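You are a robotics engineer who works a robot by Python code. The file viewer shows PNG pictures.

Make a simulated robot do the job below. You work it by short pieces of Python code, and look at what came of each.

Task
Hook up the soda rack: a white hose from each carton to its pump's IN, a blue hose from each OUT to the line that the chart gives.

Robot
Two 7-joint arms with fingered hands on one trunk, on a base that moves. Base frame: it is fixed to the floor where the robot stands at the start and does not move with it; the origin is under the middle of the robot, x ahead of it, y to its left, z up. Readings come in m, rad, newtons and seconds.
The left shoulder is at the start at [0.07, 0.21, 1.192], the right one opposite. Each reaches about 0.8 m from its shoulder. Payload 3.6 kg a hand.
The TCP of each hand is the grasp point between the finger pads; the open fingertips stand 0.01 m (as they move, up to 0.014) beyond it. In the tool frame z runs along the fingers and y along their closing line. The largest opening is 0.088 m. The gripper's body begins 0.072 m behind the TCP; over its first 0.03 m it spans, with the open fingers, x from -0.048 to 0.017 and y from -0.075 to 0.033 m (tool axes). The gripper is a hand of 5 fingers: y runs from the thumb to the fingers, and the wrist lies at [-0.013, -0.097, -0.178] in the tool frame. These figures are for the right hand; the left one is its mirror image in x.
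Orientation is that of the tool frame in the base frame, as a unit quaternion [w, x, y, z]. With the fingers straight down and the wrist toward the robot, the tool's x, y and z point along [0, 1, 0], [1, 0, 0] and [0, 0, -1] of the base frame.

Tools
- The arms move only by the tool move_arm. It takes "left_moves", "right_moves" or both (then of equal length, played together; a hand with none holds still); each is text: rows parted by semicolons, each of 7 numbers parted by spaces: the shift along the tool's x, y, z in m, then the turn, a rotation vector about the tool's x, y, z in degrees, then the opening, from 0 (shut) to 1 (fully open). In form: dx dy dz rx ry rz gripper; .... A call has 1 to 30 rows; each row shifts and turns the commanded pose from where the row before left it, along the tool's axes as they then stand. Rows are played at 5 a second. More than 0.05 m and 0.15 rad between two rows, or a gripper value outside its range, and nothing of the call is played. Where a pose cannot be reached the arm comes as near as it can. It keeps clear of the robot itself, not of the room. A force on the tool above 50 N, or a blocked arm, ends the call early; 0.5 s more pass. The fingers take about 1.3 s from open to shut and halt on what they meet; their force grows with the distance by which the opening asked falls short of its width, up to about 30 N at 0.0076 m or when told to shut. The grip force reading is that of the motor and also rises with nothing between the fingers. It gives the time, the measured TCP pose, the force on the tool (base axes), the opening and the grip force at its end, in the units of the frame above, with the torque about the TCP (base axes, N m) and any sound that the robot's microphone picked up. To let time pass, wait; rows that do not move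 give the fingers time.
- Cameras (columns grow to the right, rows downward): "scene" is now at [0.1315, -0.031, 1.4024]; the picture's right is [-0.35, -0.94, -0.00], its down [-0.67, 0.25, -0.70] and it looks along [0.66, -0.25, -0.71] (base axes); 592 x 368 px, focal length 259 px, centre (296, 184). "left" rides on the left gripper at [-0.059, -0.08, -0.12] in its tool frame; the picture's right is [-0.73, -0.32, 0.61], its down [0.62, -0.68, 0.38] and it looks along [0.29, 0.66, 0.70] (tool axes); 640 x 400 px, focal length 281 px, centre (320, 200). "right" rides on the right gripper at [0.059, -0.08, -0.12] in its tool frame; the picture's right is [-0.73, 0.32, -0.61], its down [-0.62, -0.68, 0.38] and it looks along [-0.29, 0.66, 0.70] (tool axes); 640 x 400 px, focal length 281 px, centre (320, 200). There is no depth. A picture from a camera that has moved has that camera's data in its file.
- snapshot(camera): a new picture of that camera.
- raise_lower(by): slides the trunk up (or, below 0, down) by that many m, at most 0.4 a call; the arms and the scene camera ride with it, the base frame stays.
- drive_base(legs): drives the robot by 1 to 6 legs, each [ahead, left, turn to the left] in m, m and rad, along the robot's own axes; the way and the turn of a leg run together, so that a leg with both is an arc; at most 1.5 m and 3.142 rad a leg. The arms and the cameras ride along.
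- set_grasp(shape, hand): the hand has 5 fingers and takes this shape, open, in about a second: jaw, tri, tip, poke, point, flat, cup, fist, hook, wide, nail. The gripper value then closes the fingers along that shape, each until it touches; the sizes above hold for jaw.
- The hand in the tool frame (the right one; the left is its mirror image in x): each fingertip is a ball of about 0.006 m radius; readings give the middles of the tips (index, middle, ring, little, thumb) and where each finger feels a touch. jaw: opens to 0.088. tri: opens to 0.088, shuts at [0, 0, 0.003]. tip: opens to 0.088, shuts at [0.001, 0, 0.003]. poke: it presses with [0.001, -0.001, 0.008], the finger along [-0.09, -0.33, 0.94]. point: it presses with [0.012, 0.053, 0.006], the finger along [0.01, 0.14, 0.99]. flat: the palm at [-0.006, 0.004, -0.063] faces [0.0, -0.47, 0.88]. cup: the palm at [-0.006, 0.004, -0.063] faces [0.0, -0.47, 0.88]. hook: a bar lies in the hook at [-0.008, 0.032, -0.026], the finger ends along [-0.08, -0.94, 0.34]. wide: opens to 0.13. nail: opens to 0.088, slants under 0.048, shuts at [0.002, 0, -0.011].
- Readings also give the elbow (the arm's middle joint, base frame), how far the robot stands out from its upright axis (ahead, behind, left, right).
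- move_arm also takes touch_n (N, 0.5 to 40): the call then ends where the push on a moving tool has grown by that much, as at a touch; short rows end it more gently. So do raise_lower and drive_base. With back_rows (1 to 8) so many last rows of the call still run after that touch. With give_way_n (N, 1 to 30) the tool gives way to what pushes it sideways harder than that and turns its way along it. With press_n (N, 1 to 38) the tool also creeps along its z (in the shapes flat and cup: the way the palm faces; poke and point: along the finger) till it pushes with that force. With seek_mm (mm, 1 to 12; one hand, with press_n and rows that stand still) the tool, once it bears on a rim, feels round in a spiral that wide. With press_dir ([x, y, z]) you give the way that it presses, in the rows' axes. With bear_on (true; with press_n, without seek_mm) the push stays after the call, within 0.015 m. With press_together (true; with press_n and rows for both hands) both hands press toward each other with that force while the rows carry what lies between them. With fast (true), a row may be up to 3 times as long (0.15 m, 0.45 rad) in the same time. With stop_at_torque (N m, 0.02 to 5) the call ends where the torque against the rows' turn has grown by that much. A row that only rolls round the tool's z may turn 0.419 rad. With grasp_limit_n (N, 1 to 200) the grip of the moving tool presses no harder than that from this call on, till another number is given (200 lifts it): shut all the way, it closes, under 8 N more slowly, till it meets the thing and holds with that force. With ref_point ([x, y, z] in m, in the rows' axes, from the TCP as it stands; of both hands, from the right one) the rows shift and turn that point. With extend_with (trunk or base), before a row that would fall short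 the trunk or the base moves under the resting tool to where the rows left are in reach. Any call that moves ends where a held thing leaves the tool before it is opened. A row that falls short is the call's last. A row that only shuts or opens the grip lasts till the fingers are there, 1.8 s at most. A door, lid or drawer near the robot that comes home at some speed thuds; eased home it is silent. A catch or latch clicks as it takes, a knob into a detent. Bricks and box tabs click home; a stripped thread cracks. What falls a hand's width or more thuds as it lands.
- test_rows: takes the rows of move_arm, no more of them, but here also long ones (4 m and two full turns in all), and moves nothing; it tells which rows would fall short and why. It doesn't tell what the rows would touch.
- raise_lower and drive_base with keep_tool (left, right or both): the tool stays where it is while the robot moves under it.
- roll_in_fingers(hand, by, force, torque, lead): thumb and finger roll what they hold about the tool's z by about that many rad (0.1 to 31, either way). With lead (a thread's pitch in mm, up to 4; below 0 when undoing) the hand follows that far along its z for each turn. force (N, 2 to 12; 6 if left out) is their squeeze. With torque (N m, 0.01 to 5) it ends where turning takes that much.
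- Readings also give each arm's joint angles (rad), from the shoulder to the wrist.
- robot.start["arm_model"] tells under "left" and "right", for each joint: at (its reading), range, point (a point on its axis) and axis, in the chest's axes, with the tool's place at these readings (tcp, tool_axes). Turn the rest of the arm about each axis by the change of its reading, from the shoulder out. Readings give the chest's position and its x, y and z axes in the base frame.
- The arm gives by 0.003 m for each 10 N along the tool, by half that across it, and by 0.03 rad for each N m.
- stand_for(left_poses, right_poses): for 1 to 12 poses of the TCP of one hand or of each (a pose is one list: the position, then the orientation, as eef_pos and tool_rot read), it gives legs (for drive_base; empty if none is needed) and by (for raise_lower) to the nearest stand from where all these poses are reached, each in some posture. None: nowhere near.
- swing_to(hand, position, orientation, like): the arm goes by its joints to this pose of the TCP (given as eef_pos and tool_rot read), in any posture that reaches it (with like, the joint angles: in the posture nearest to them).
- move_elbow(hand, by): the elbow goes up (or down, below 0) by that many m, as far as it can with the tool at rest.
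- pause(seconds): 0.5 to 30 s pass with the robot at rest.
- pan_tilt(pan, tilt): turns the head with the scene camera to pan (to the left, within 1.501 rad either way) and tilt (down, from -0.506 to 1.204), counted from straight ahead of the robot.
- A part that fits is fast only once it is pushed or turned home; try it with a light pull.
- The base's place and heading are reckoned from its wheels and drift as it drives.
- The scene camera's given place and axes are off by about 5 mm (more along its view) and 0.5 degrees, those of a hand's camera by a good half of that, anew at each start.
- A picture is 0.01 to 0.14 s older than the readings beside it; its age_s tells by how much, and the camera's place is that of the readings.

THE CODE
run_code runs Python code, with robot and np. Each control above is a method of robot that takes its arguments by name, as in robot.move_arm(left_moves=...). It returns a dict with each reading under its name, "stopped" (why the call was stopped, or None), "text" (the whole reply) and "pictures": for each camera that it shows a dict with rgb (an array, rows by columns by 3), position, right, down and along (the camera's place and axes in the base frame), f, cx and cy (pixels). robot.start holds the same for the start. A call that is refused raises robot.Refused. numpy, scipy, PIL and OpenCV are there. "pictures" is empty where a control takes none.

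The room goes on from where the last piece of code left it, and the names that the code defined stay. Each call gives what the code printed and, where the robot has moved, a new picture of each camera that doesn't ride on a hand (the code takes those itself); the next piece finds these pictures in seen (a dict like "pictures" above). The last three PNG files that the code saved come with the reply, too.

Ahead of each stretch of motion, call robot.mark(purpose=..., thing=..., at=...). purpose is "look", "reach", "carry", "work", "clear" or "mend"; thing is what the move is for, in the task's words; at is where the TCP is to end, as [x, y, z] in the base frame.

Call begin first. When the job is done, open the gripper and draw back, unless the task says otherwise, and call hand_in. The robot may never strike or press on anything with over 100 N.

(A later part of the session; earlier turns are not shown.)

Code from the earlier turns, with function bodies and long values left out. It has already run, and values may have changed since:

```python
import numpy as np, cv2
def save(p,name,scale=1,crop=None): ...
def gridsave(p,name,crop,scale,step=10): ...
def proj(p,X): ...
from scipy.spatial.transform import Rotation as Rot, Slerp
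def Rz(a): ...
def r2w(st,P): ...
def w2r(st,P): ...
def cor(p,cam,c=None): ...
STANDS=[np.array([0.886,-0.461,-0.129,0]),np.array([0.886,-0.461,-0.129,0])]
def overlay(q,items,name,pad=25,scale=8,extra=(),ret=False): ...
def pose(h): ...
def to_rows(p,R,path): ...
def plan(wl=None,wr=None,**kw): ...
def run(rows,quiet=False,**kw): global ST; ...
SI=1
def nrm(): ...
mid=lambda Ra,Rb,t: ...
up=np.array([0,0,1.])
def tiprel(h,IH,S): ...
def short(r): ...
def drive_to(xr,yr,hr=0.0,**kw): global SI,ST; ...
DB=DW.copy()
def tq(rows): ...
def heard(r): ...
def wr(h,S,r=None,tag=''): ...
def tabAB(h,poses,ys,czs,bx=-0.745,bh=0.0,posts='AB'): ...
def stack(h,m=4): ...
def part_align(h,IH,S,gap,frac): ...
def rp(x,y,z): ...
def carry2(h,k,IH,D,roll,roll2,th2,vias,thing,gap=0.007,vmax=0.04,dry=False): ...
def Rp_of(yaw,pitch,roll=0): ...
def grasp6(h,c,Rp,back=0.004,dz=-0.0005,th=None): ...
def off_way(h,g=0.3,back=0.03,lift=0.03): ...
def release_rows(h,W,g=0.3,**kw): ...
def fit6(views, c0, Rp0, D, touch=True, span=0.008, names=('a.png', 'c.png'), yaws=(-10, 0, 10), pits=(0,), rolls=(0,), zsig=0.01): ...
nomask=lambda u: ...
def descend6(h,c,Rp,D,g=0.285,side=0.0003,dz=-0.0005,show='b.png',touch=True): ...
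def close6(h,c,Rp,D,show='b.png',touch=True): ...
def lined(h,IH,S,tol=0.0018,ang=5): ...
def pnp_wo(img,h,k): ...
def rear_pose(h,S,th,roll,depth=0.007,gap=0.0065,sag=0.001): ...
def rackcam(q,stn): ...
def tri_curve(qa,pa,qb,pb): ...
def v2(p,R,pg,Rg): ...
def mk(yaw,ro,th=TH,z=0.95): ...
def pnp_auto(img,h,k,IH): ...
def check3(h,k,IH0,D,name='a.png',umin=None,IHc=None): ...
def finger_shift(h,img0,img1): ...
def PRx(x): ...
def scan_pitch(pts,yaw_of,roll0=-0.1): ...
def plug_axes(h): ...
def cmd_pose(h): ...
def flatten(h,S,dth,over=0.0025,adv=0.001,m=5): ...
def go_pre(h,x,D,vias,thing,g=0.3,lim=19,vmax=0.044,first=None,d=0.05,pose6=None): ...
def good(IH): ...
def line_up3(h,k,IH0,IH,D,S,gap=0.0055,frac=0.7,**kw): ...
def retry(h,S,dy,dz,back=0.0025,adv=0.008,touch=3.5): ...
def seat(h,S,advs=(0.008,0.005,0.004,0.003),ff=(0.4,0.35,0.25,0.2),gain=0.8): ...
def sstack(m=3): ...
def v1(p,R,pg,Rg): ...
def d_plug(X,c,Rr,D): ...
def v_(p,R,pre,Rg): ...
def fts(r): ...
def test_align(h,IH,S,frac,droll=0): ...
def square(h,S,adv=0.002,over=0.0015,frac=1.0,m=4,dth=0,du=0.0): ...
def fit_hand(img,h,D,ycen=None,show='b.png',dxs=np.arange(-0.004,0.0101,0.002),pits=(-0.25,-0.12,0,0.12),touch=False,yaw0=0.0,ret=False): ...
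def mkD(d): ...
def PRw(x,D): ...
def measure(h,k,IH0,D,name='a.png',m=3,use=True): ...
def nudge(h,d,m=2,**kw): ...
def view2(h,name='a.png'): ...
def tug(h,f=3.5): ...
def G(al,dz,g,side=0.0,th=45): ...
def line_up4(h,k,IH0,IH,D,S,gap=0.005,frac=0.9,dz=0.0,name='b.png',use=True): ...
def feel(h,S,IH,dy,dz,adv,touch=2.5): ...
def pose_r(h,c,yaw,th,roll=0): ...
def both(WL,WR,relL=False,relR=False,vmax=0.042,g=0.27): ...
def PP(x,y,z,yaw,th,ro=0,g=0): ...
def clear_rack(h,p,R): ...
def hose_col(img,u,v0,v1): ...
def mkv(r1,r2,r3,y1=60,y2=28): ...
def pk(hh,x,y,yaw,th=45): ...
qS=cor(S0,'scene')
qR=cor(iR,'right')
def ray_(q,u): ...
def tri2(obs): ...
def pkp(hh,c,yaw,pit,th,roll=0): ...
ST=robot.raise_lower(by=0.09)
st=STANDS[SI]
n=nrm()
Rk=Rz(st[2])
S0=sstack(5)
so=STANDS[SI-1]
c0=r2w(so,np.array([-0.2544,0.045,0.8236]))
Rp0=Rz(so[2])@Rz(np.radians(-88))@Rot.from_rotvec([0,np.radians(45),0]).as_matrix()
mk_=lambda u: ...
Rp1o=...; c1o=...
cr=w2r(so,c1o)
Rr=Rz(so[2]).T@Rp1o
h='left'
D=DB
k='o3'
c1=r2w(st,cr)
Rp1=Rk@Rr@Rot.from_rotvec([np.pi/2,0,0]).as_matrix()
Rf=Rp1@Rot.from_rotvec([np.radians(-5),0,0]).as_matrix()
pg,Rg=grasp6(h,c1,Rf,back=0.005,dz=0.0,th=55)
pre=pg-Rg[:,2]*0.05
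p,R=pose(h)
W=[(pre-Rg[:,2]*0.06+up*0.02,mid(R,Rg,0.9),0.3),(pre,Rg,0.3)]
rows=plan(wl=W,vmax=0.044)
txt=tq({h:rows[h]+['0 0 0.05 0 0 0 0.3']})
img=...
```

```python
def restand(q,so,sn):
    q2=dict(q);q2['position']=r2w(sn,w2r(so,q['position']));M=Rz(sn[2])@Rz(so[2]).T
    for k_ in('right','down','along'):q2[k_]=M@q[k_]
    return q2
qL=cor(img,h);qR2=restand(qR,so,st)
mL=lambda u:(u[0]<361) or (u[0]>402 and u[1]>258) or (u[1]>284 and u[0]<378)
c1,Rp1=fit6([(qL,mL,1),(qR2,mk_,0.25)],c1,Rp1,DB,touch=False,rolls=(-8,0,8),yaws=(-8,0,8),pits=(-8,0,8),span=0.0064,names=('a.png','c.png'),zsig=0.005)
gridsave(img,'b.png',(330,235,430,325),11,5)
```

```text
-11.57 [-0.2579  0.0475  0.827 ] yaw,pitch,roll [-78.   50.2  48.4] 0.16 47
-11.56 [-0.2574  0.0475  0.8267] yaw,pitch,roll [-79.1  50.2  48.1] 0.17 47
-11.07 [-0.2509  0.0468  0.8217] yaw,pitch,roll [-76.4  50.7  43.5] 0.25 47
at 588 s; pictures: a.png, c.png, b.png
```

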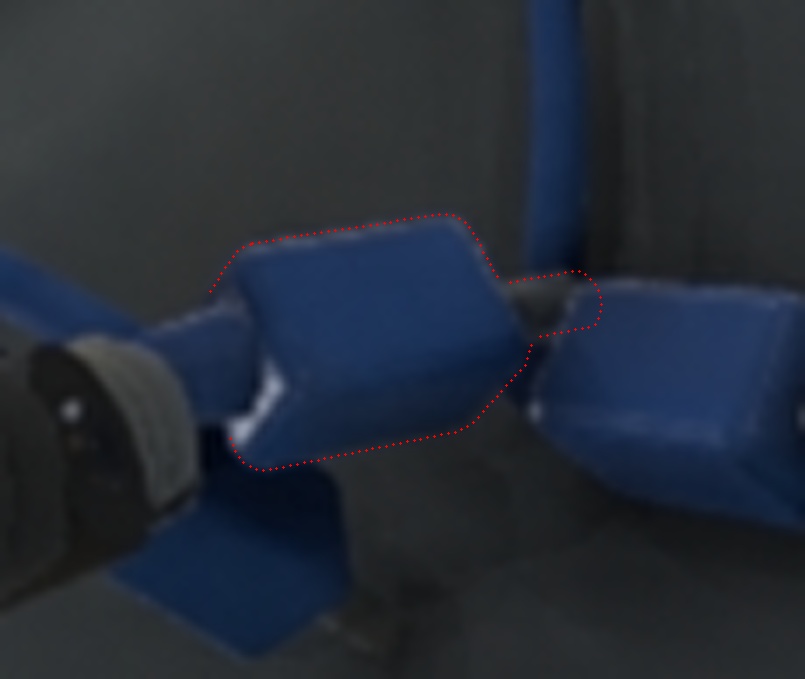

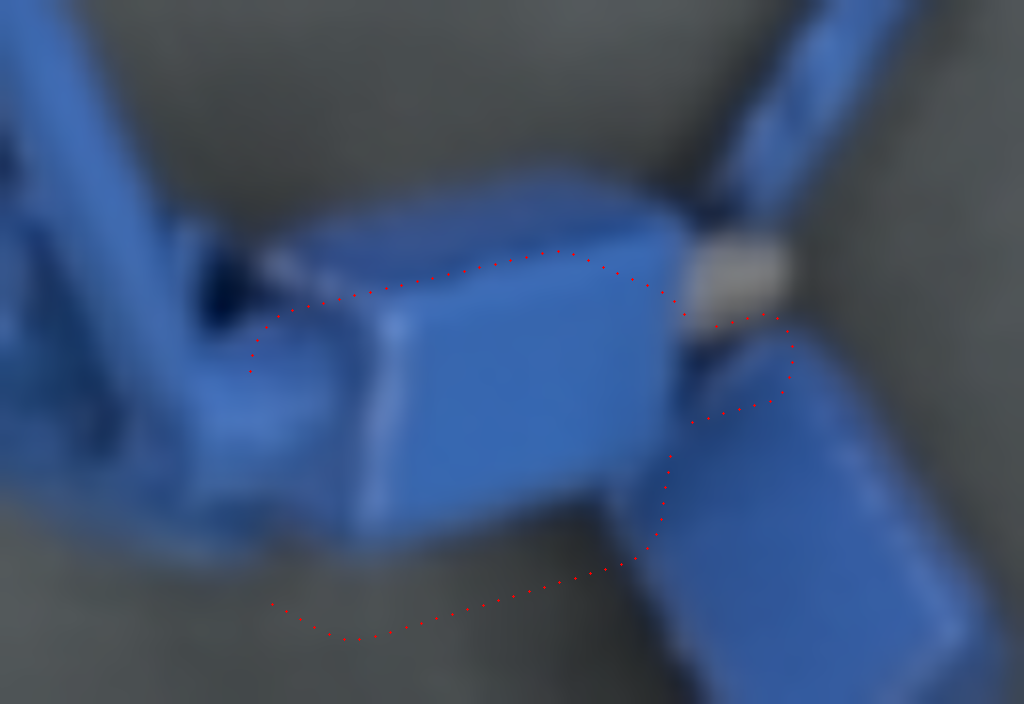

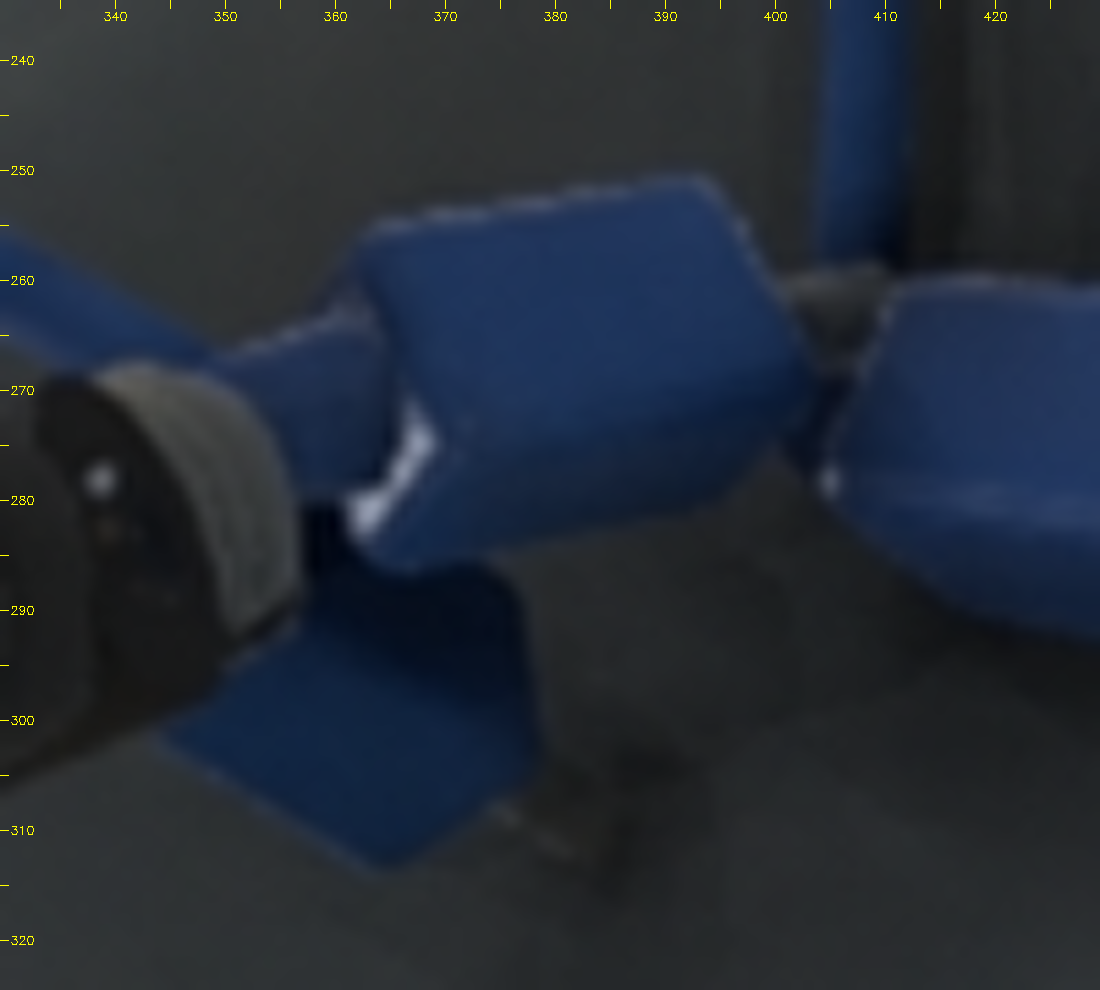

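```python
def lying(q,mask,x,y,yaw,stn,nm=None):
    c_=r2w(stn,np.array([x,y,0.7987]));R_=Rz(stn[2]+np.radians(yaw))
    return fit6([(q,mask,1)],c_,R_,DB,touch=True,yaws=(-8,0,8),span=0.0096,names=(nm,None))
print('left view');a1,_=lying(qL,lambda u:u[0]<408,-0.268,0.03,-161,st,'a.png');a2,_=lying(qL,lambda u:u[0]>634,-0.326,-0.014,176,st);a3,_=lying(qL,nomask,-0.275,-0.103,113,st)
print('old right view');b3,_=lying(qR2,nomask,-0.275,-0.103,113,st);b1,_=lying(qR2,lambda u:u[1]>397 or u[0]<243 and u[1]<386,-0.266,0.03,-161,st,'b.png')
print((Rk.T@(a1-b1)*1e3).round(1),(Rk.T@(a3-b3)*1e3).round(1))
```

```text
left view
-12.67 [-0.2668  0.0321  0.7997] yaw,pitch,roll [-160.2   -1.7   -5.6] 0.33 111
-12.64 [-0.2669  0.0321  0.7996] yaw,pitch,roll [-160.    -1.6   -5.5] 0.33 111
-6.79 [-0.2677  0.033   0.7999] yaw,pitch,roll [-169.7    1.7   -9.2] 0.66 55
-13.64 [-0.3258 -0.0118  0.8   ] yaw,pitch,roll [179.6   4.6  -2.6] 0.29 204
-13.52 [-0.3252 -0.012   0.7997] yaw,pitch,roll [178.7   2.9  -3.7] 0.3 205
-8.89 [-0.3225 -0.0142  0.8012] yaw,pitch,roll [172.9   4.8  19.7] 0.62 154
-11.55 [-0.2778 -0.0988  0.7993] yaw,pitch,roll [110.6  -1.8   1.5] 0.49 86
-11.1 [-0.2779 -0.0988  0.7996] yaw,pitch,roll [108.5  -3.8   1.2] 0.52 86
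-9.33 [-0.2791 -0.0999  0.8011] yaw,pitch,roll [118.1 -11.3   3.9] 0.47 60
old right view
-17.36 [-0.2775 -0.0985  0.8001] yaw,pitch,roll [108.6   5.1   3.9] 0.24 83
-17.3 [-0.2777 -0.0986  0.8009] yaw,pitch,roll [107.5  10.3   3.3] 0.29 82
-17.28 [-0.2777 -0.0985  0.8009] yaw,pitch,roll [107.5  10.1   3.3] 0.3 82
-17.61 [-0.2658  0.0326  0.799 ] yaw,pitch,roll [-159.5   -0.     1.7] 0.18 37
-17.56 [-0.2638  0.0334  0.7989] yaw,pitch,roll [-158.4   -0.     0.9] 0.14 39
-17.54 [-0.2642  0.0332  0.7989] yaw,pitch,roll [-159.1    0.     1. ] 0.21 38
[-1.  -0.5  0.7] [-0.3 -0.3 -0.8]
at 588 s; pictures: a.png, b.png
```

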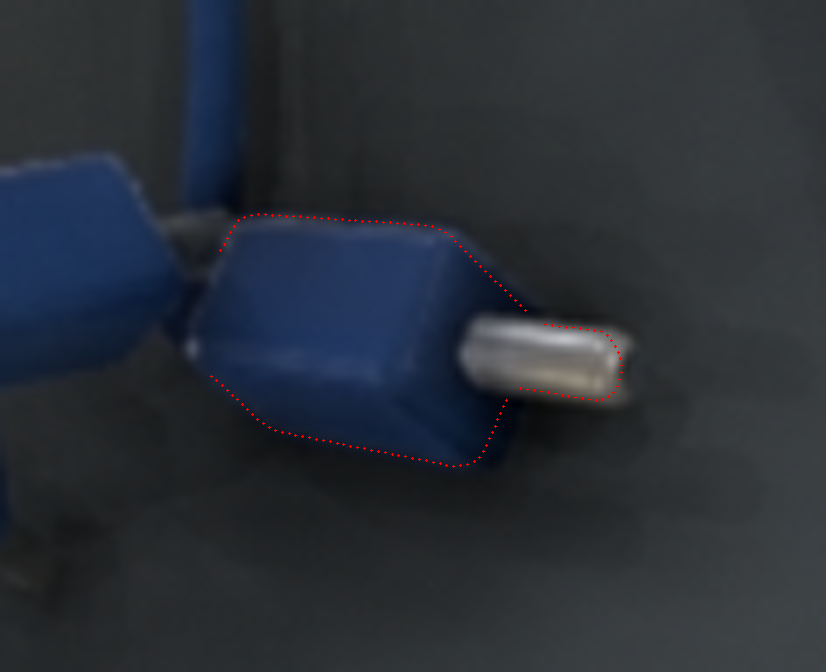

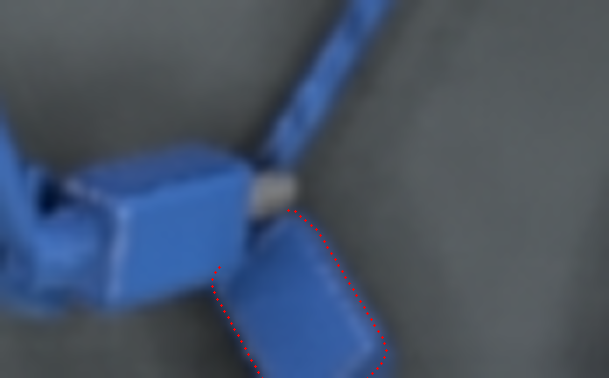

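```python
c1=rp(-0.2535,0.0471,0.8237);Rp1=Rk@Rot.from_euler('ZYX',[-77,50.5,46.5],degrees=True).as_matrix();Rf=Rp1
W=[G(-0.005,0.0,0.33,0,55)];W[0]=(W[0][0]-W[0][1][:,2]*0.008,W[0][1],0.33)
rows=plan(wl=W,vmax=0.014);print(len(rows[h]),tq(rows))
r=run(rows,quiet=True);short(r);print(r['stopped'],r[h+'_contact_force'],r.get(h+'_touch'))
img2=stack(h,3);qL2=cor(img2,h)
overlay(qL2,[(c1,Rp1,DB)],'a.png',40,7)
```

```text
5 every row is in reach
None [-0.1, 0.5, 0.5] None
at 589 s; pictures: scene, a.png
```

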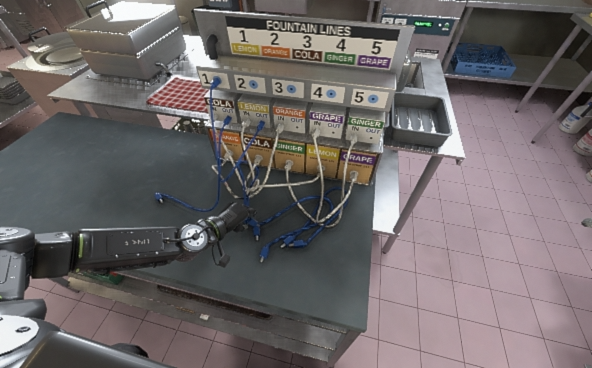

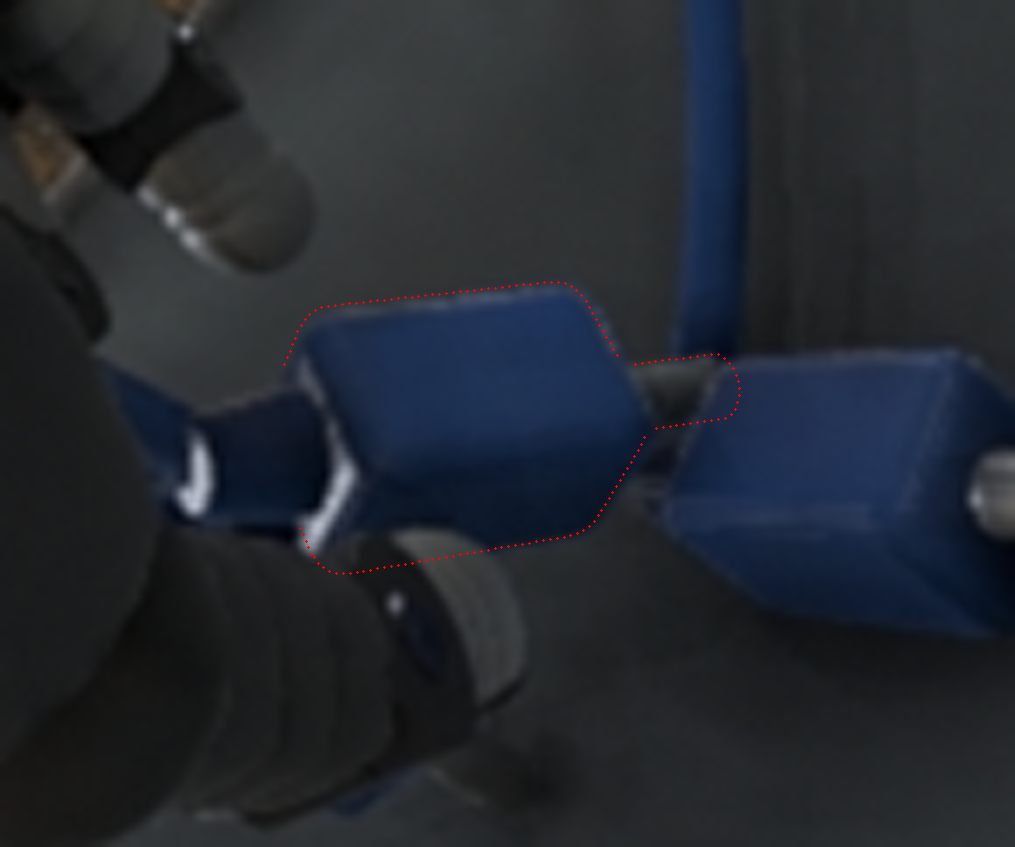

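```python
p,R=pose(h);u0=proj(qL2,c1);print(u0)
mL2=lambda u:(u[0]<u0[0]-21) or (u[0]>u0[0]+24 and u[1]>u0[1]-8) or (u[1]>u0[1]+13 and u[0]<u0[0]+6)
c2,Rp2=fit6([(qL2,mL2,1),(qL,mL,1)],c1,Rp1,DB,touch=False,rolls=(0,),yaws=(-4,0,4),pits=(0,),span=0.0016,names=('a.png','c.png'),zsig=0.004)
print('shift in tool',(R.T@(c2-c1)*1e3).round(1))
```

```text
[347.6115 254.4955]
-11.92 [-0.2514  0.0467  0.8218] yaw,pitch,roll [-75.   50.6  47.2] 0.2 80
-11.91 [-0.2514  0.0467  0.8219] yaw,pitch,roll [-75.   50.6  47.1] 0.2 80
-11.85 [-0.2514  0.0467  0.8218] yaw,pitch,roll [-74.7  50.7  47.4] 0.2 79
shift in tool [0.3 1.  2.7]
at 589 s; pictures: a.png, c.png
```

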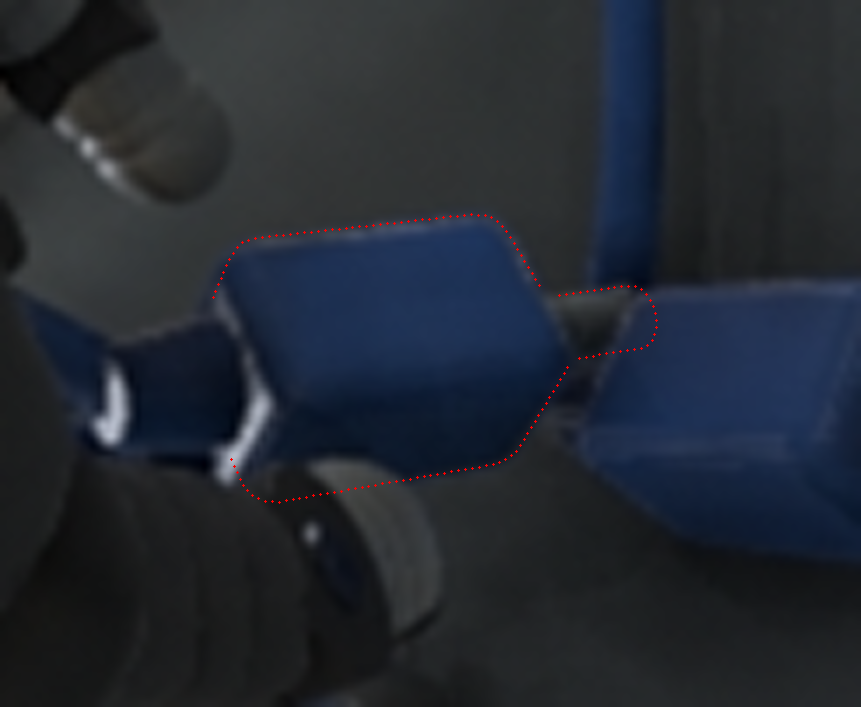

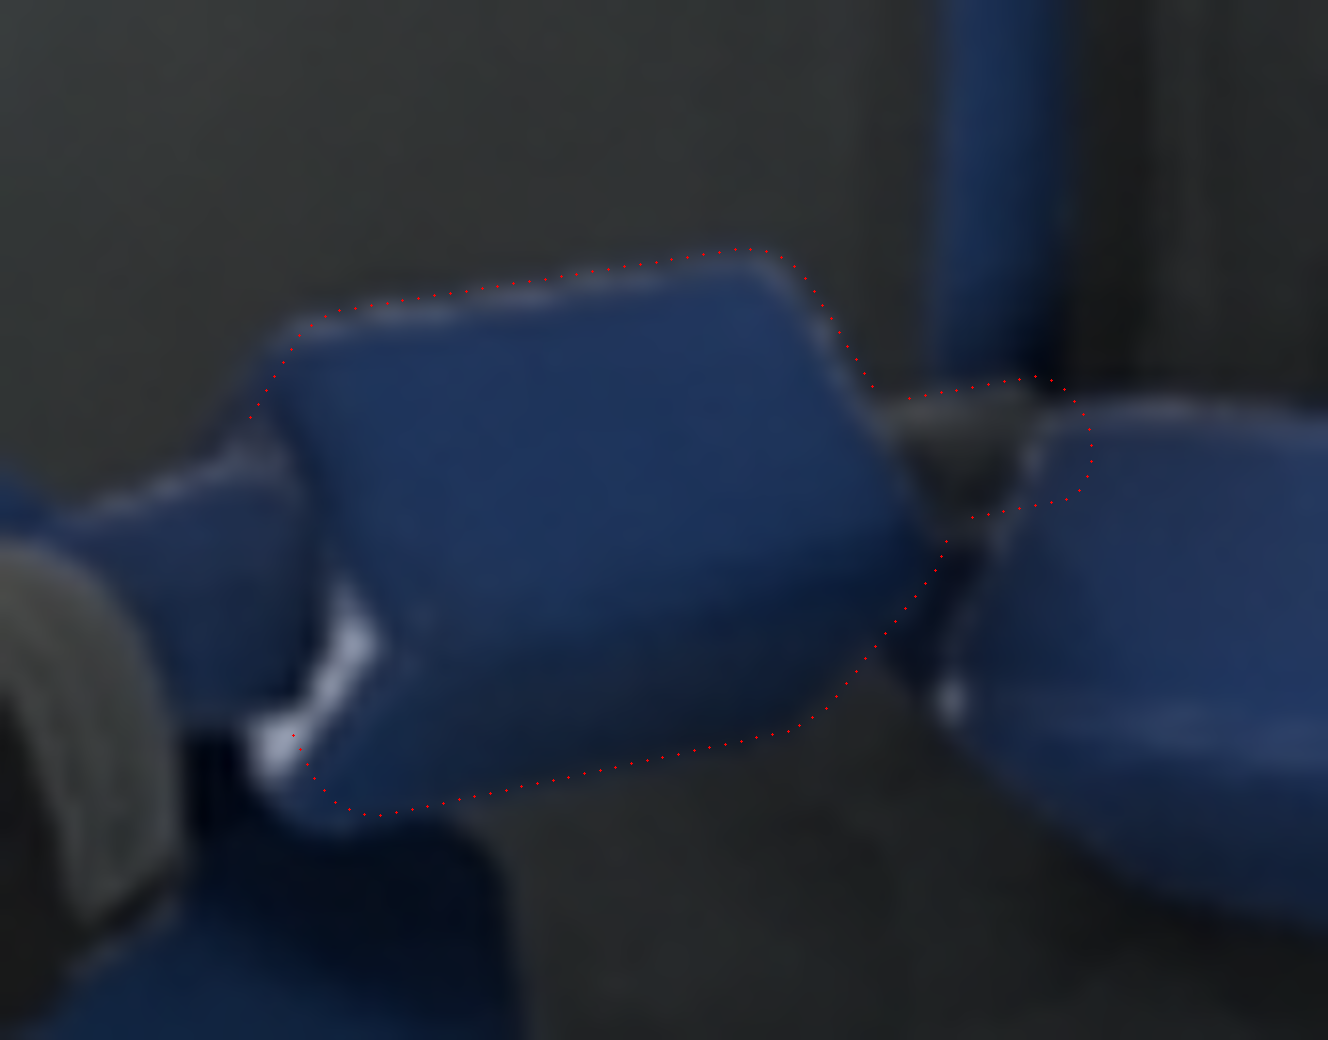

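```python
c1=c2;Rf=Rp2
rows=plan(wl=[G(-0.005,0.0,0.29,0.0003,55)],vmax=0.006);r=run(rows,quiet=True);short(r)
pg,Rg,_=G(-0.005,0.0,0.29,0.0003,55);e=Rf.T@(pose(h)[0]-pg);print('err',(e*1e3).round(1),r[h+'_contact_force'],r.get(h+'_touch'))
if np.abs(e).max()<0.002:
    r=run({h:['0 0 0 0 0 0 0']},quiet=True);short(r);print(fts(r))
    IH0=fit_hand(stack(h,2),h,DB,touch=False,pits=(0.0,0.17,0.3),dxs=np.arange(-0.004,0.0061,0.002))
```

```text
err [-1.1  1.9 -0.1] [0.2, 0.5, -0.5] None
('w 0.0106 gf 19.5 d 24.1', [[-0.0004, 0.0112, 0.0028], [-0.0005, -0.0129, 0.0015]], [[-0.0006, 0.0069, 0.0028], [-0.0011, -0.0092, 0.002]], [0.0, 0.7, -0.7])
-10.95 [1.9 0.2 0.8] [ 0.5 15.3 -0.3] 0.3 66 low 9.8
-10.94 [1.8 0.1 0.8] [ 0.3 15.4 -0. ] 0.32 65 low 9.9
-10.91 [1.9 0.2 0.8] [ 0.6 14.7 -0.6] 0.34 68 low 9.8
-10.91 [1.9 0.2 0.8] [ 0.6 14.7 -0.6] 0.34 68 low 9.8
pinch in plug frame [-4.6 -0.2 -2.7]
at 592 s; pictures: scene, b.png
```

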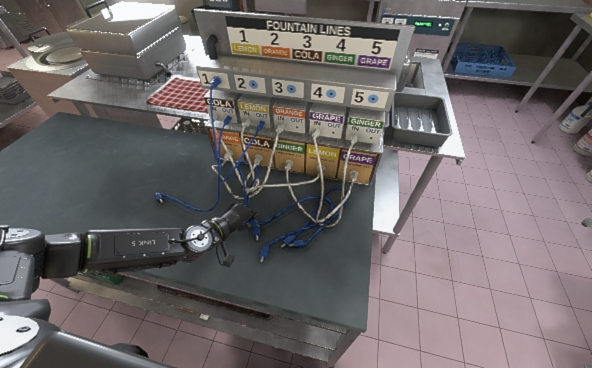

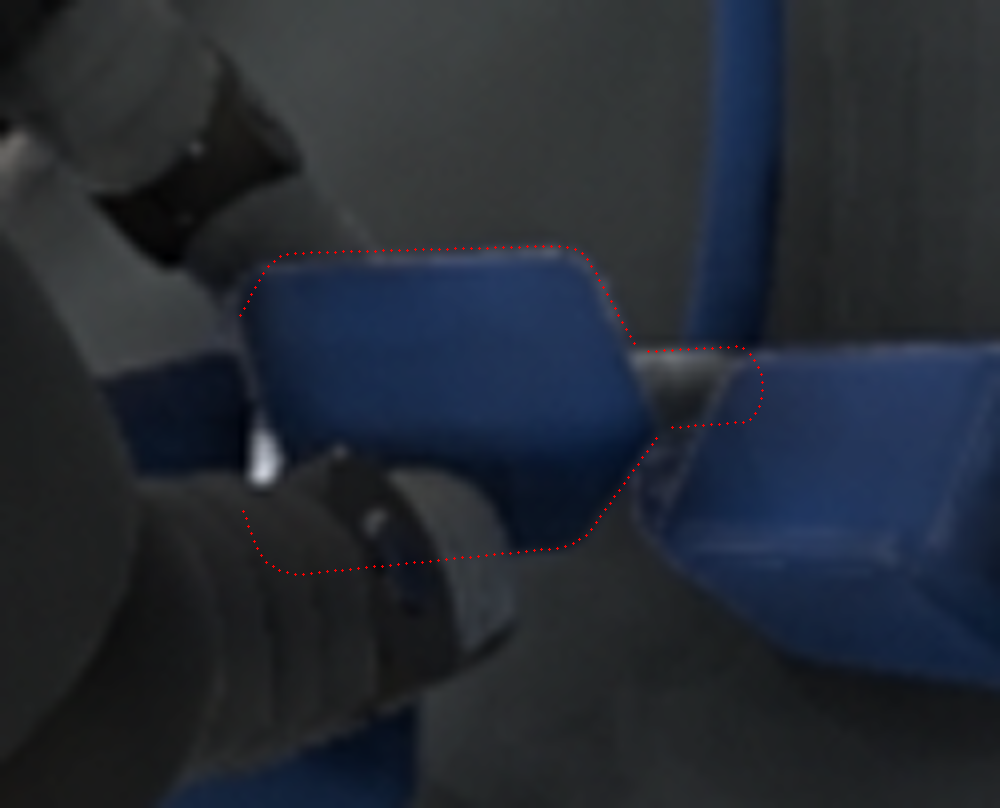

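```python
piv=np.array([0,0,0.003])
def via(p,R,pi,Ri):
    R1=mid(R,Ri,0.12);R2=mid(R,Ri,0.65)
    return [(p+Rk@[0,0,0.04],R1,0),(rp(-0.2,-0.01,0.965),R2,0),(pi-n*0.05+up*0.008,Ri,0)]
r=carry2(h,k,IH0,DB,18,18,58,[via],'blue hose plug (ORANGE) to OUT',gap=0.009,vmax=0.036)
if r is not None:
    S,IH,img=measure(h,k,IH0,D,m=1);save(img,'b.png',scale=2)
```

```text
21 rows 21 +5: every row is in reach
carried None F [-0.4, 0.6, -0.8] w 0.0094 gf 19.1 q [0.709, 0.07, -0.503, 1.166, -0.459, -1.258, 2.602] [[-0.0001, 0.0106, 0.0045], [-0.0025, -0.0119, 0.0013]] []
pnp {'o3': [0.0, -0.0], 'l3': [-0.0, -0.0]} shift [-0.9 -0.2 -1.1] along ray 0.1 +- 0.4
thumb [-2.6  0.8] 0.83 index [ 0.6 -0.3] 0.71 -> yaw 4.3 | fit slip [ 1.3  0.2 -0.1] roll,pitch,yaw [-8.  -3.9  5.8] 85 0.54
tip rel [-8.6  1.   1.7] axis off [7.2 1.9] tilt 60.3
at 597 s; pictures: scene, a.png, b.png
```

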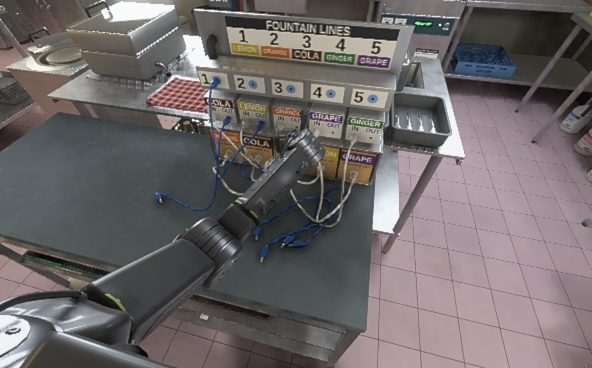

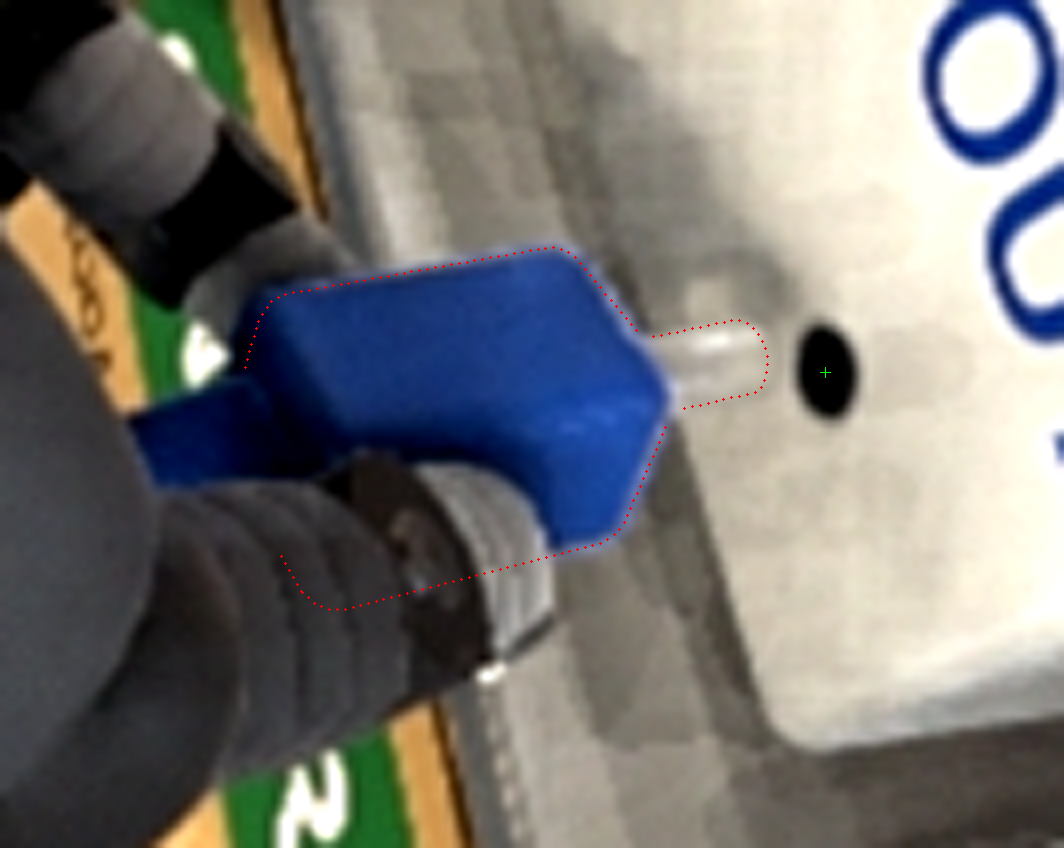

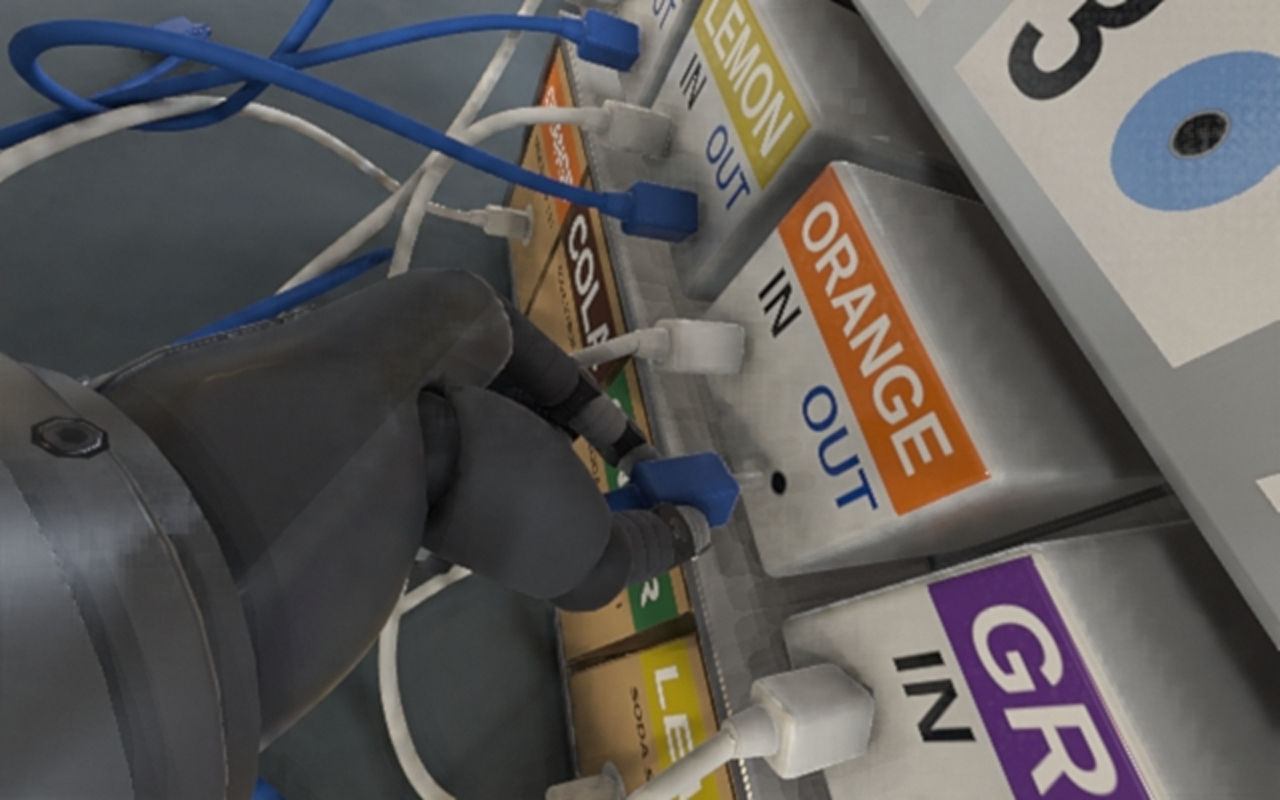

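```python
print(test_align(h,IH,S,0.4))
S,IH,img=line_up4(h,k,IH0,IH,D,S,gap=0.005,frac=0.4)
```

```text
every row is in reach
pos err [-0.5  1.4  1.7] ('w 0.0093 gf 19.3 d 22.9', [[-0.0001, 0.0106, 0.0045], [-0.0025, -0.0119, 0.0013]], [[-0.0013, 0.0076, 0.004], [-0.0029, -0.009, 0.0022]], [-1.0, 0.4, 0.4])
pnp {'o3': [-0.0, -0.0], 'l3': [0.0, 0.0]} shift [-0.1  0.1  0.1] along ray -0.1 +- 0.4
thumb [-2.6  0.6] 0.81 index [ 0.8 -0.4] 0.62 -> yaw 4.6 | fit slip [ 0.2  0.  -0.3] roll,pitch,yaw [-8.4 -9.5  0.7] 86 0.49
tip rel [-7.1 -1.1  4.1] axis off [2.1 7.8] tilt 58.8
at 598 s; pictures: scene, b.png
```

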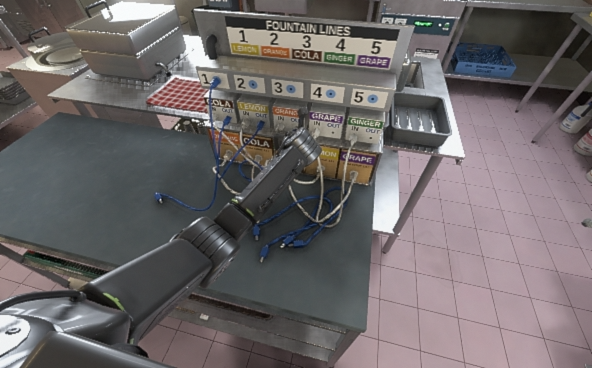

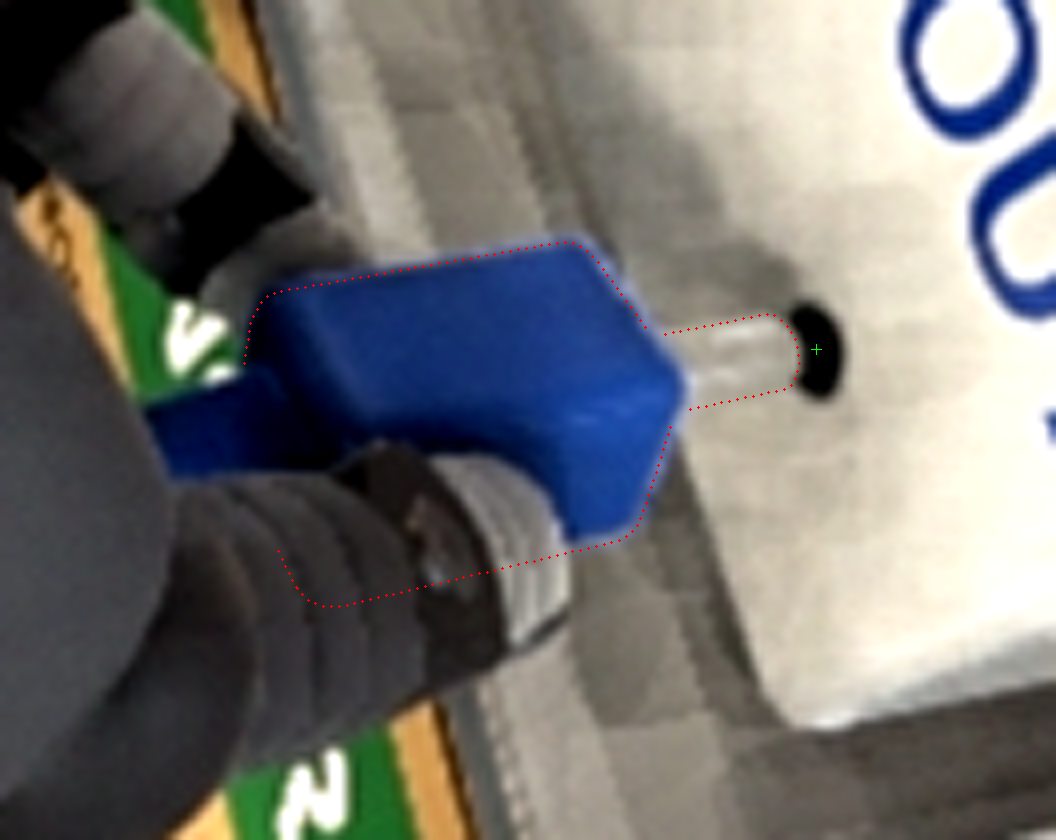

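```python
S,IH,img=measure(h,k,IH0,D,m=4,name='b.png')
im=dict(img);v=img['rgb'].astype(float);sl=v[225:255,360:400];lo,hi=np.percentile(sl,[12,98]);im['rgb']=np.clip((v-lo)/(hi-lo)*220+20,0,255).astype(np.uint8)
gridsave(im,'a.png',(340,210,410,270),15,5)
p,R=pose(h);q=cor(img,h);print('tip px',proj(q,p+R@IH['tip']),'hole px',proj(q,S))
print('px per mm: n',proj(q,S+n*0.001)-proj(q,S),'y',proj(q,S+Rk[:,1]*0.001)-proj(q,S),'z',proj(q,S+up*0.001)-proj(q,S))
```

```text
pnp {'o3': [-0.0, -0.0], 'l3': [0.0, 0.0]} shift [-0.1  0.1  0.1] along ray -0.1 +- 0.4
thumb [-2.6  0.6] 0.82 index [ 0.8 -0.4] 0.62 -> yaw 4.6 | fit slip [ 0.2  0.  -0.3] roll,pitch,yaw [-8.3 -9.6  0.6] 86 0.48
tip rel [-7.1 -1.1  4.1] axis off [2.1 7.8] tilt 58.8
tip px [381.5932 239.86  ] hole px [386.107  239.7125]
px per mm: n [ 1.2534 -0.1413] y [-0.5569 -1.5185] z [ 0.9596 -0.6136]
at 598 s; pictures: b.png, a.png
```

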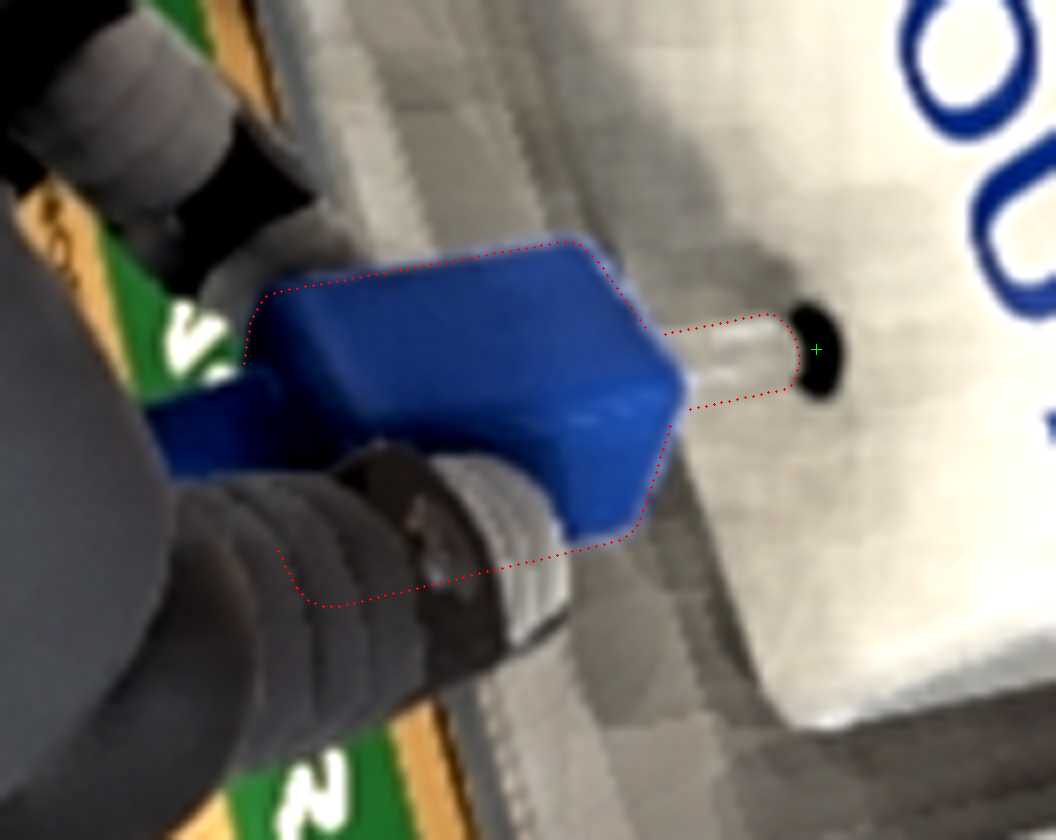

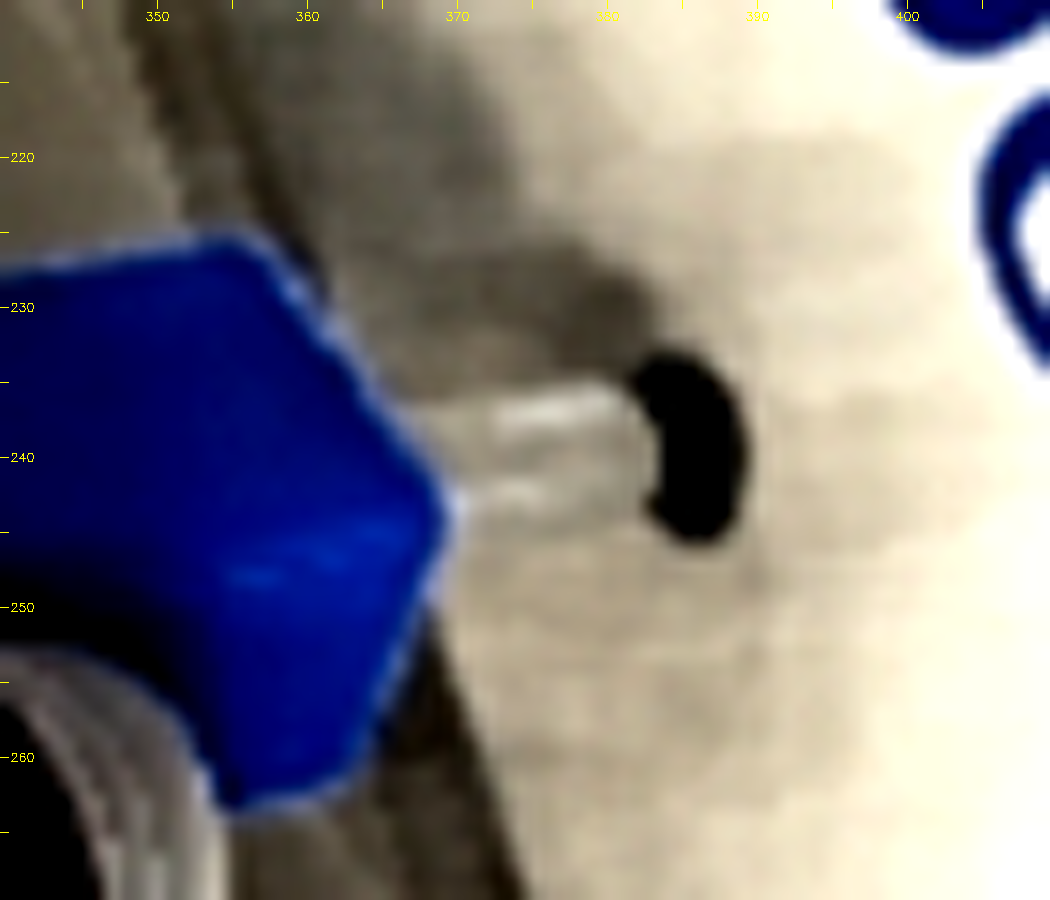

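```python
def feel_path(h,S,IH,pts,touch=2.8,name='feel'):
    p,R=pose(h);r=run({h:to_rows(p,R,[(p+Rk@(np.array(d)*1e-3),R,0) for d in pts])},quiet=True,touch_n=touch)
    r['stopped']=(r['stopped'] or 'ran through')[:18];wr(h,S,r,name);print('  tip',tiprel(h,IH,S).round(1),'moved',(Rk.T@(pose(h)[0]-p)*1e3).round(1));return r
robot.mark(purpose='work',thing='blue hose plug into ORANGE OUT',at=(pose(h)[0]+n*0.021).tolist())
r=feel_path(h,S,IH,[(1.5,0.2,-1),(3,0.5,-2.2),(4.8,0.9,-3.5),(6.6,1.0,-3.9),(8.5,1.0,-3.9),(10.5,1,-3.9),(12,1,-3.9)])
img=view2(h)
```

```text
feel stopped in row 7 ( pinch rel [-29.   -1.8  -5.7] F [-1.6  0.4 -0.2] Ftool [ 0.9  0.3 -1.3] M [ 0.01  0.02 -0.01] gf 18.8 [[-0.1, 10.6, 4.5], [-1.9, -12.2, 2.1]] []
  tip [ 2.3 -0.2  1.1] moved [ 9.4  0.9 -3.1]
at 602 s; pictures: scene, a.png
```

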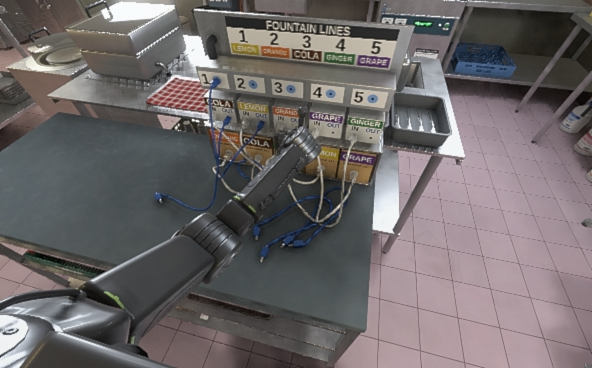

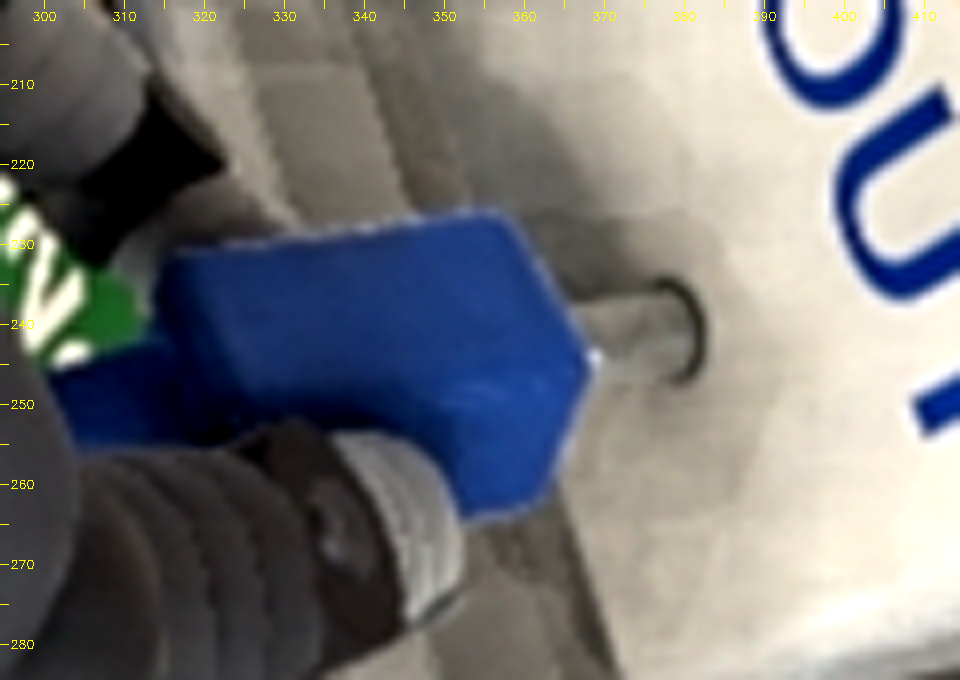

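```python
def level(h,S,IH,frac=1.0,adv=0.003,m=4,lat=(0,0)):
    p,R=cmd_pose(h);t0=p+R@IH['tip'];_,R2=part_align(h,IH,S,0,frac);t1=S+n*((t0-S)@n+adv)+Rk@np.r_[0,lat]*1e-3
    path=[]
    for i in range(m):
        t=(i+1)/m;Rt=mid(R,R2,t);path.append((t0+(t1-t0)*t-Rt@IH['tip'],Rt,0))
    r=run({h:to_rows(p,R,path)},quiet=True);wr(h,S,r,'level');print('  tip',tiprel(h,IH,S).round(1),'tilt',round(np.degrees(np.arcsin(pose(h)[1][:,2]@n)),1));return r
r=level(h,S,IH,1.0,0.003,4,(0,0.7))
img=view2(h)
```

```text
level None pinch rel [-28.8  -0.4  -1.1] F [-4.2  1.  -1.5] Ftool [ 3.6  1.3 -2.6] M [-0.02 -0.06 -0.02] gf 19.6 [[-0.1, 10.6, 4.5], [-1.9, -12.2, 2.1]] []
  tip [ 3.1 -0.1  1.2] tilt 50.7
at 604 s; pictures: scene, a.png
```

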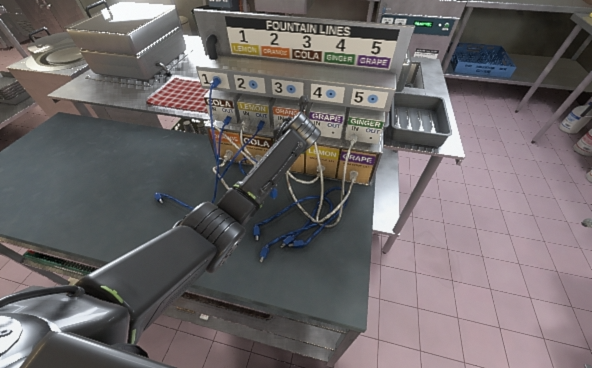

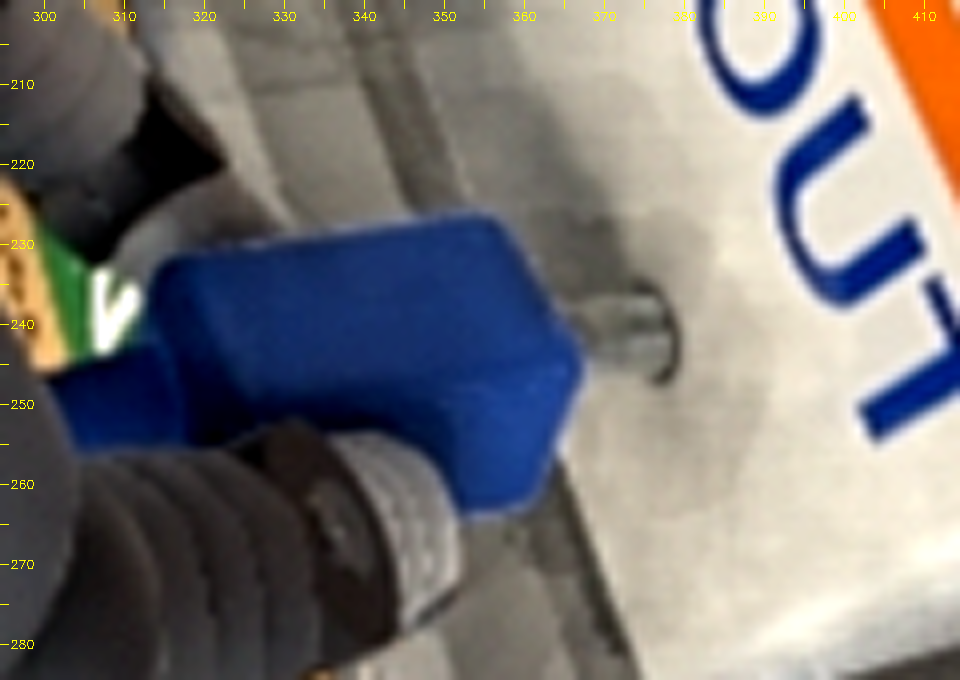

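```python
ok=seat(h,S,advs=(0.005,0.006,0.005,0.004,0.003),ff=(0.3,0.35,0.3,0.25,0.2),gain=1.0);print('seated',ok)
if ok: tug(h,4)
img=view2(h)
```

```text
seat None pinch rel [-23.2  -0.1  -2.8] F [-6.3  2.2 -1. ] Ftool [ 4.3  2.2 -4.8] M [-0.   -0.06 -0.04] gf 18.6 [[-0.1, 10.6, 4.5], [-1.9, -12.2, 2.1]] []
seat None pinch rel [-22.1  -0.9  -2.6] F [-14.2   2.3   0.8] Ftool [  7.9   1.5 -11.9] M [ 0.01  0.08 -0.01] gf 19.2 [[-0.1, 10.6, 4.5], [-1.6, -12.1, 2.3]] []
seat None pinch rel [-15.2  -2.6  -0.9] F [-13.1   3.7   0.1] Ftool [  7.4   3.1 -11. ] M [-0.05  0.02 -0.04] gf 18.9 [[-0.1, 11.8, 4.1], [1.4, -11.8, 1.1]] ['heard: snap']
seated True
tug: moved mm -2.1 F [ 6.7  0.6 -1.1] []
at 608 s; pictures: scene, a.png
```

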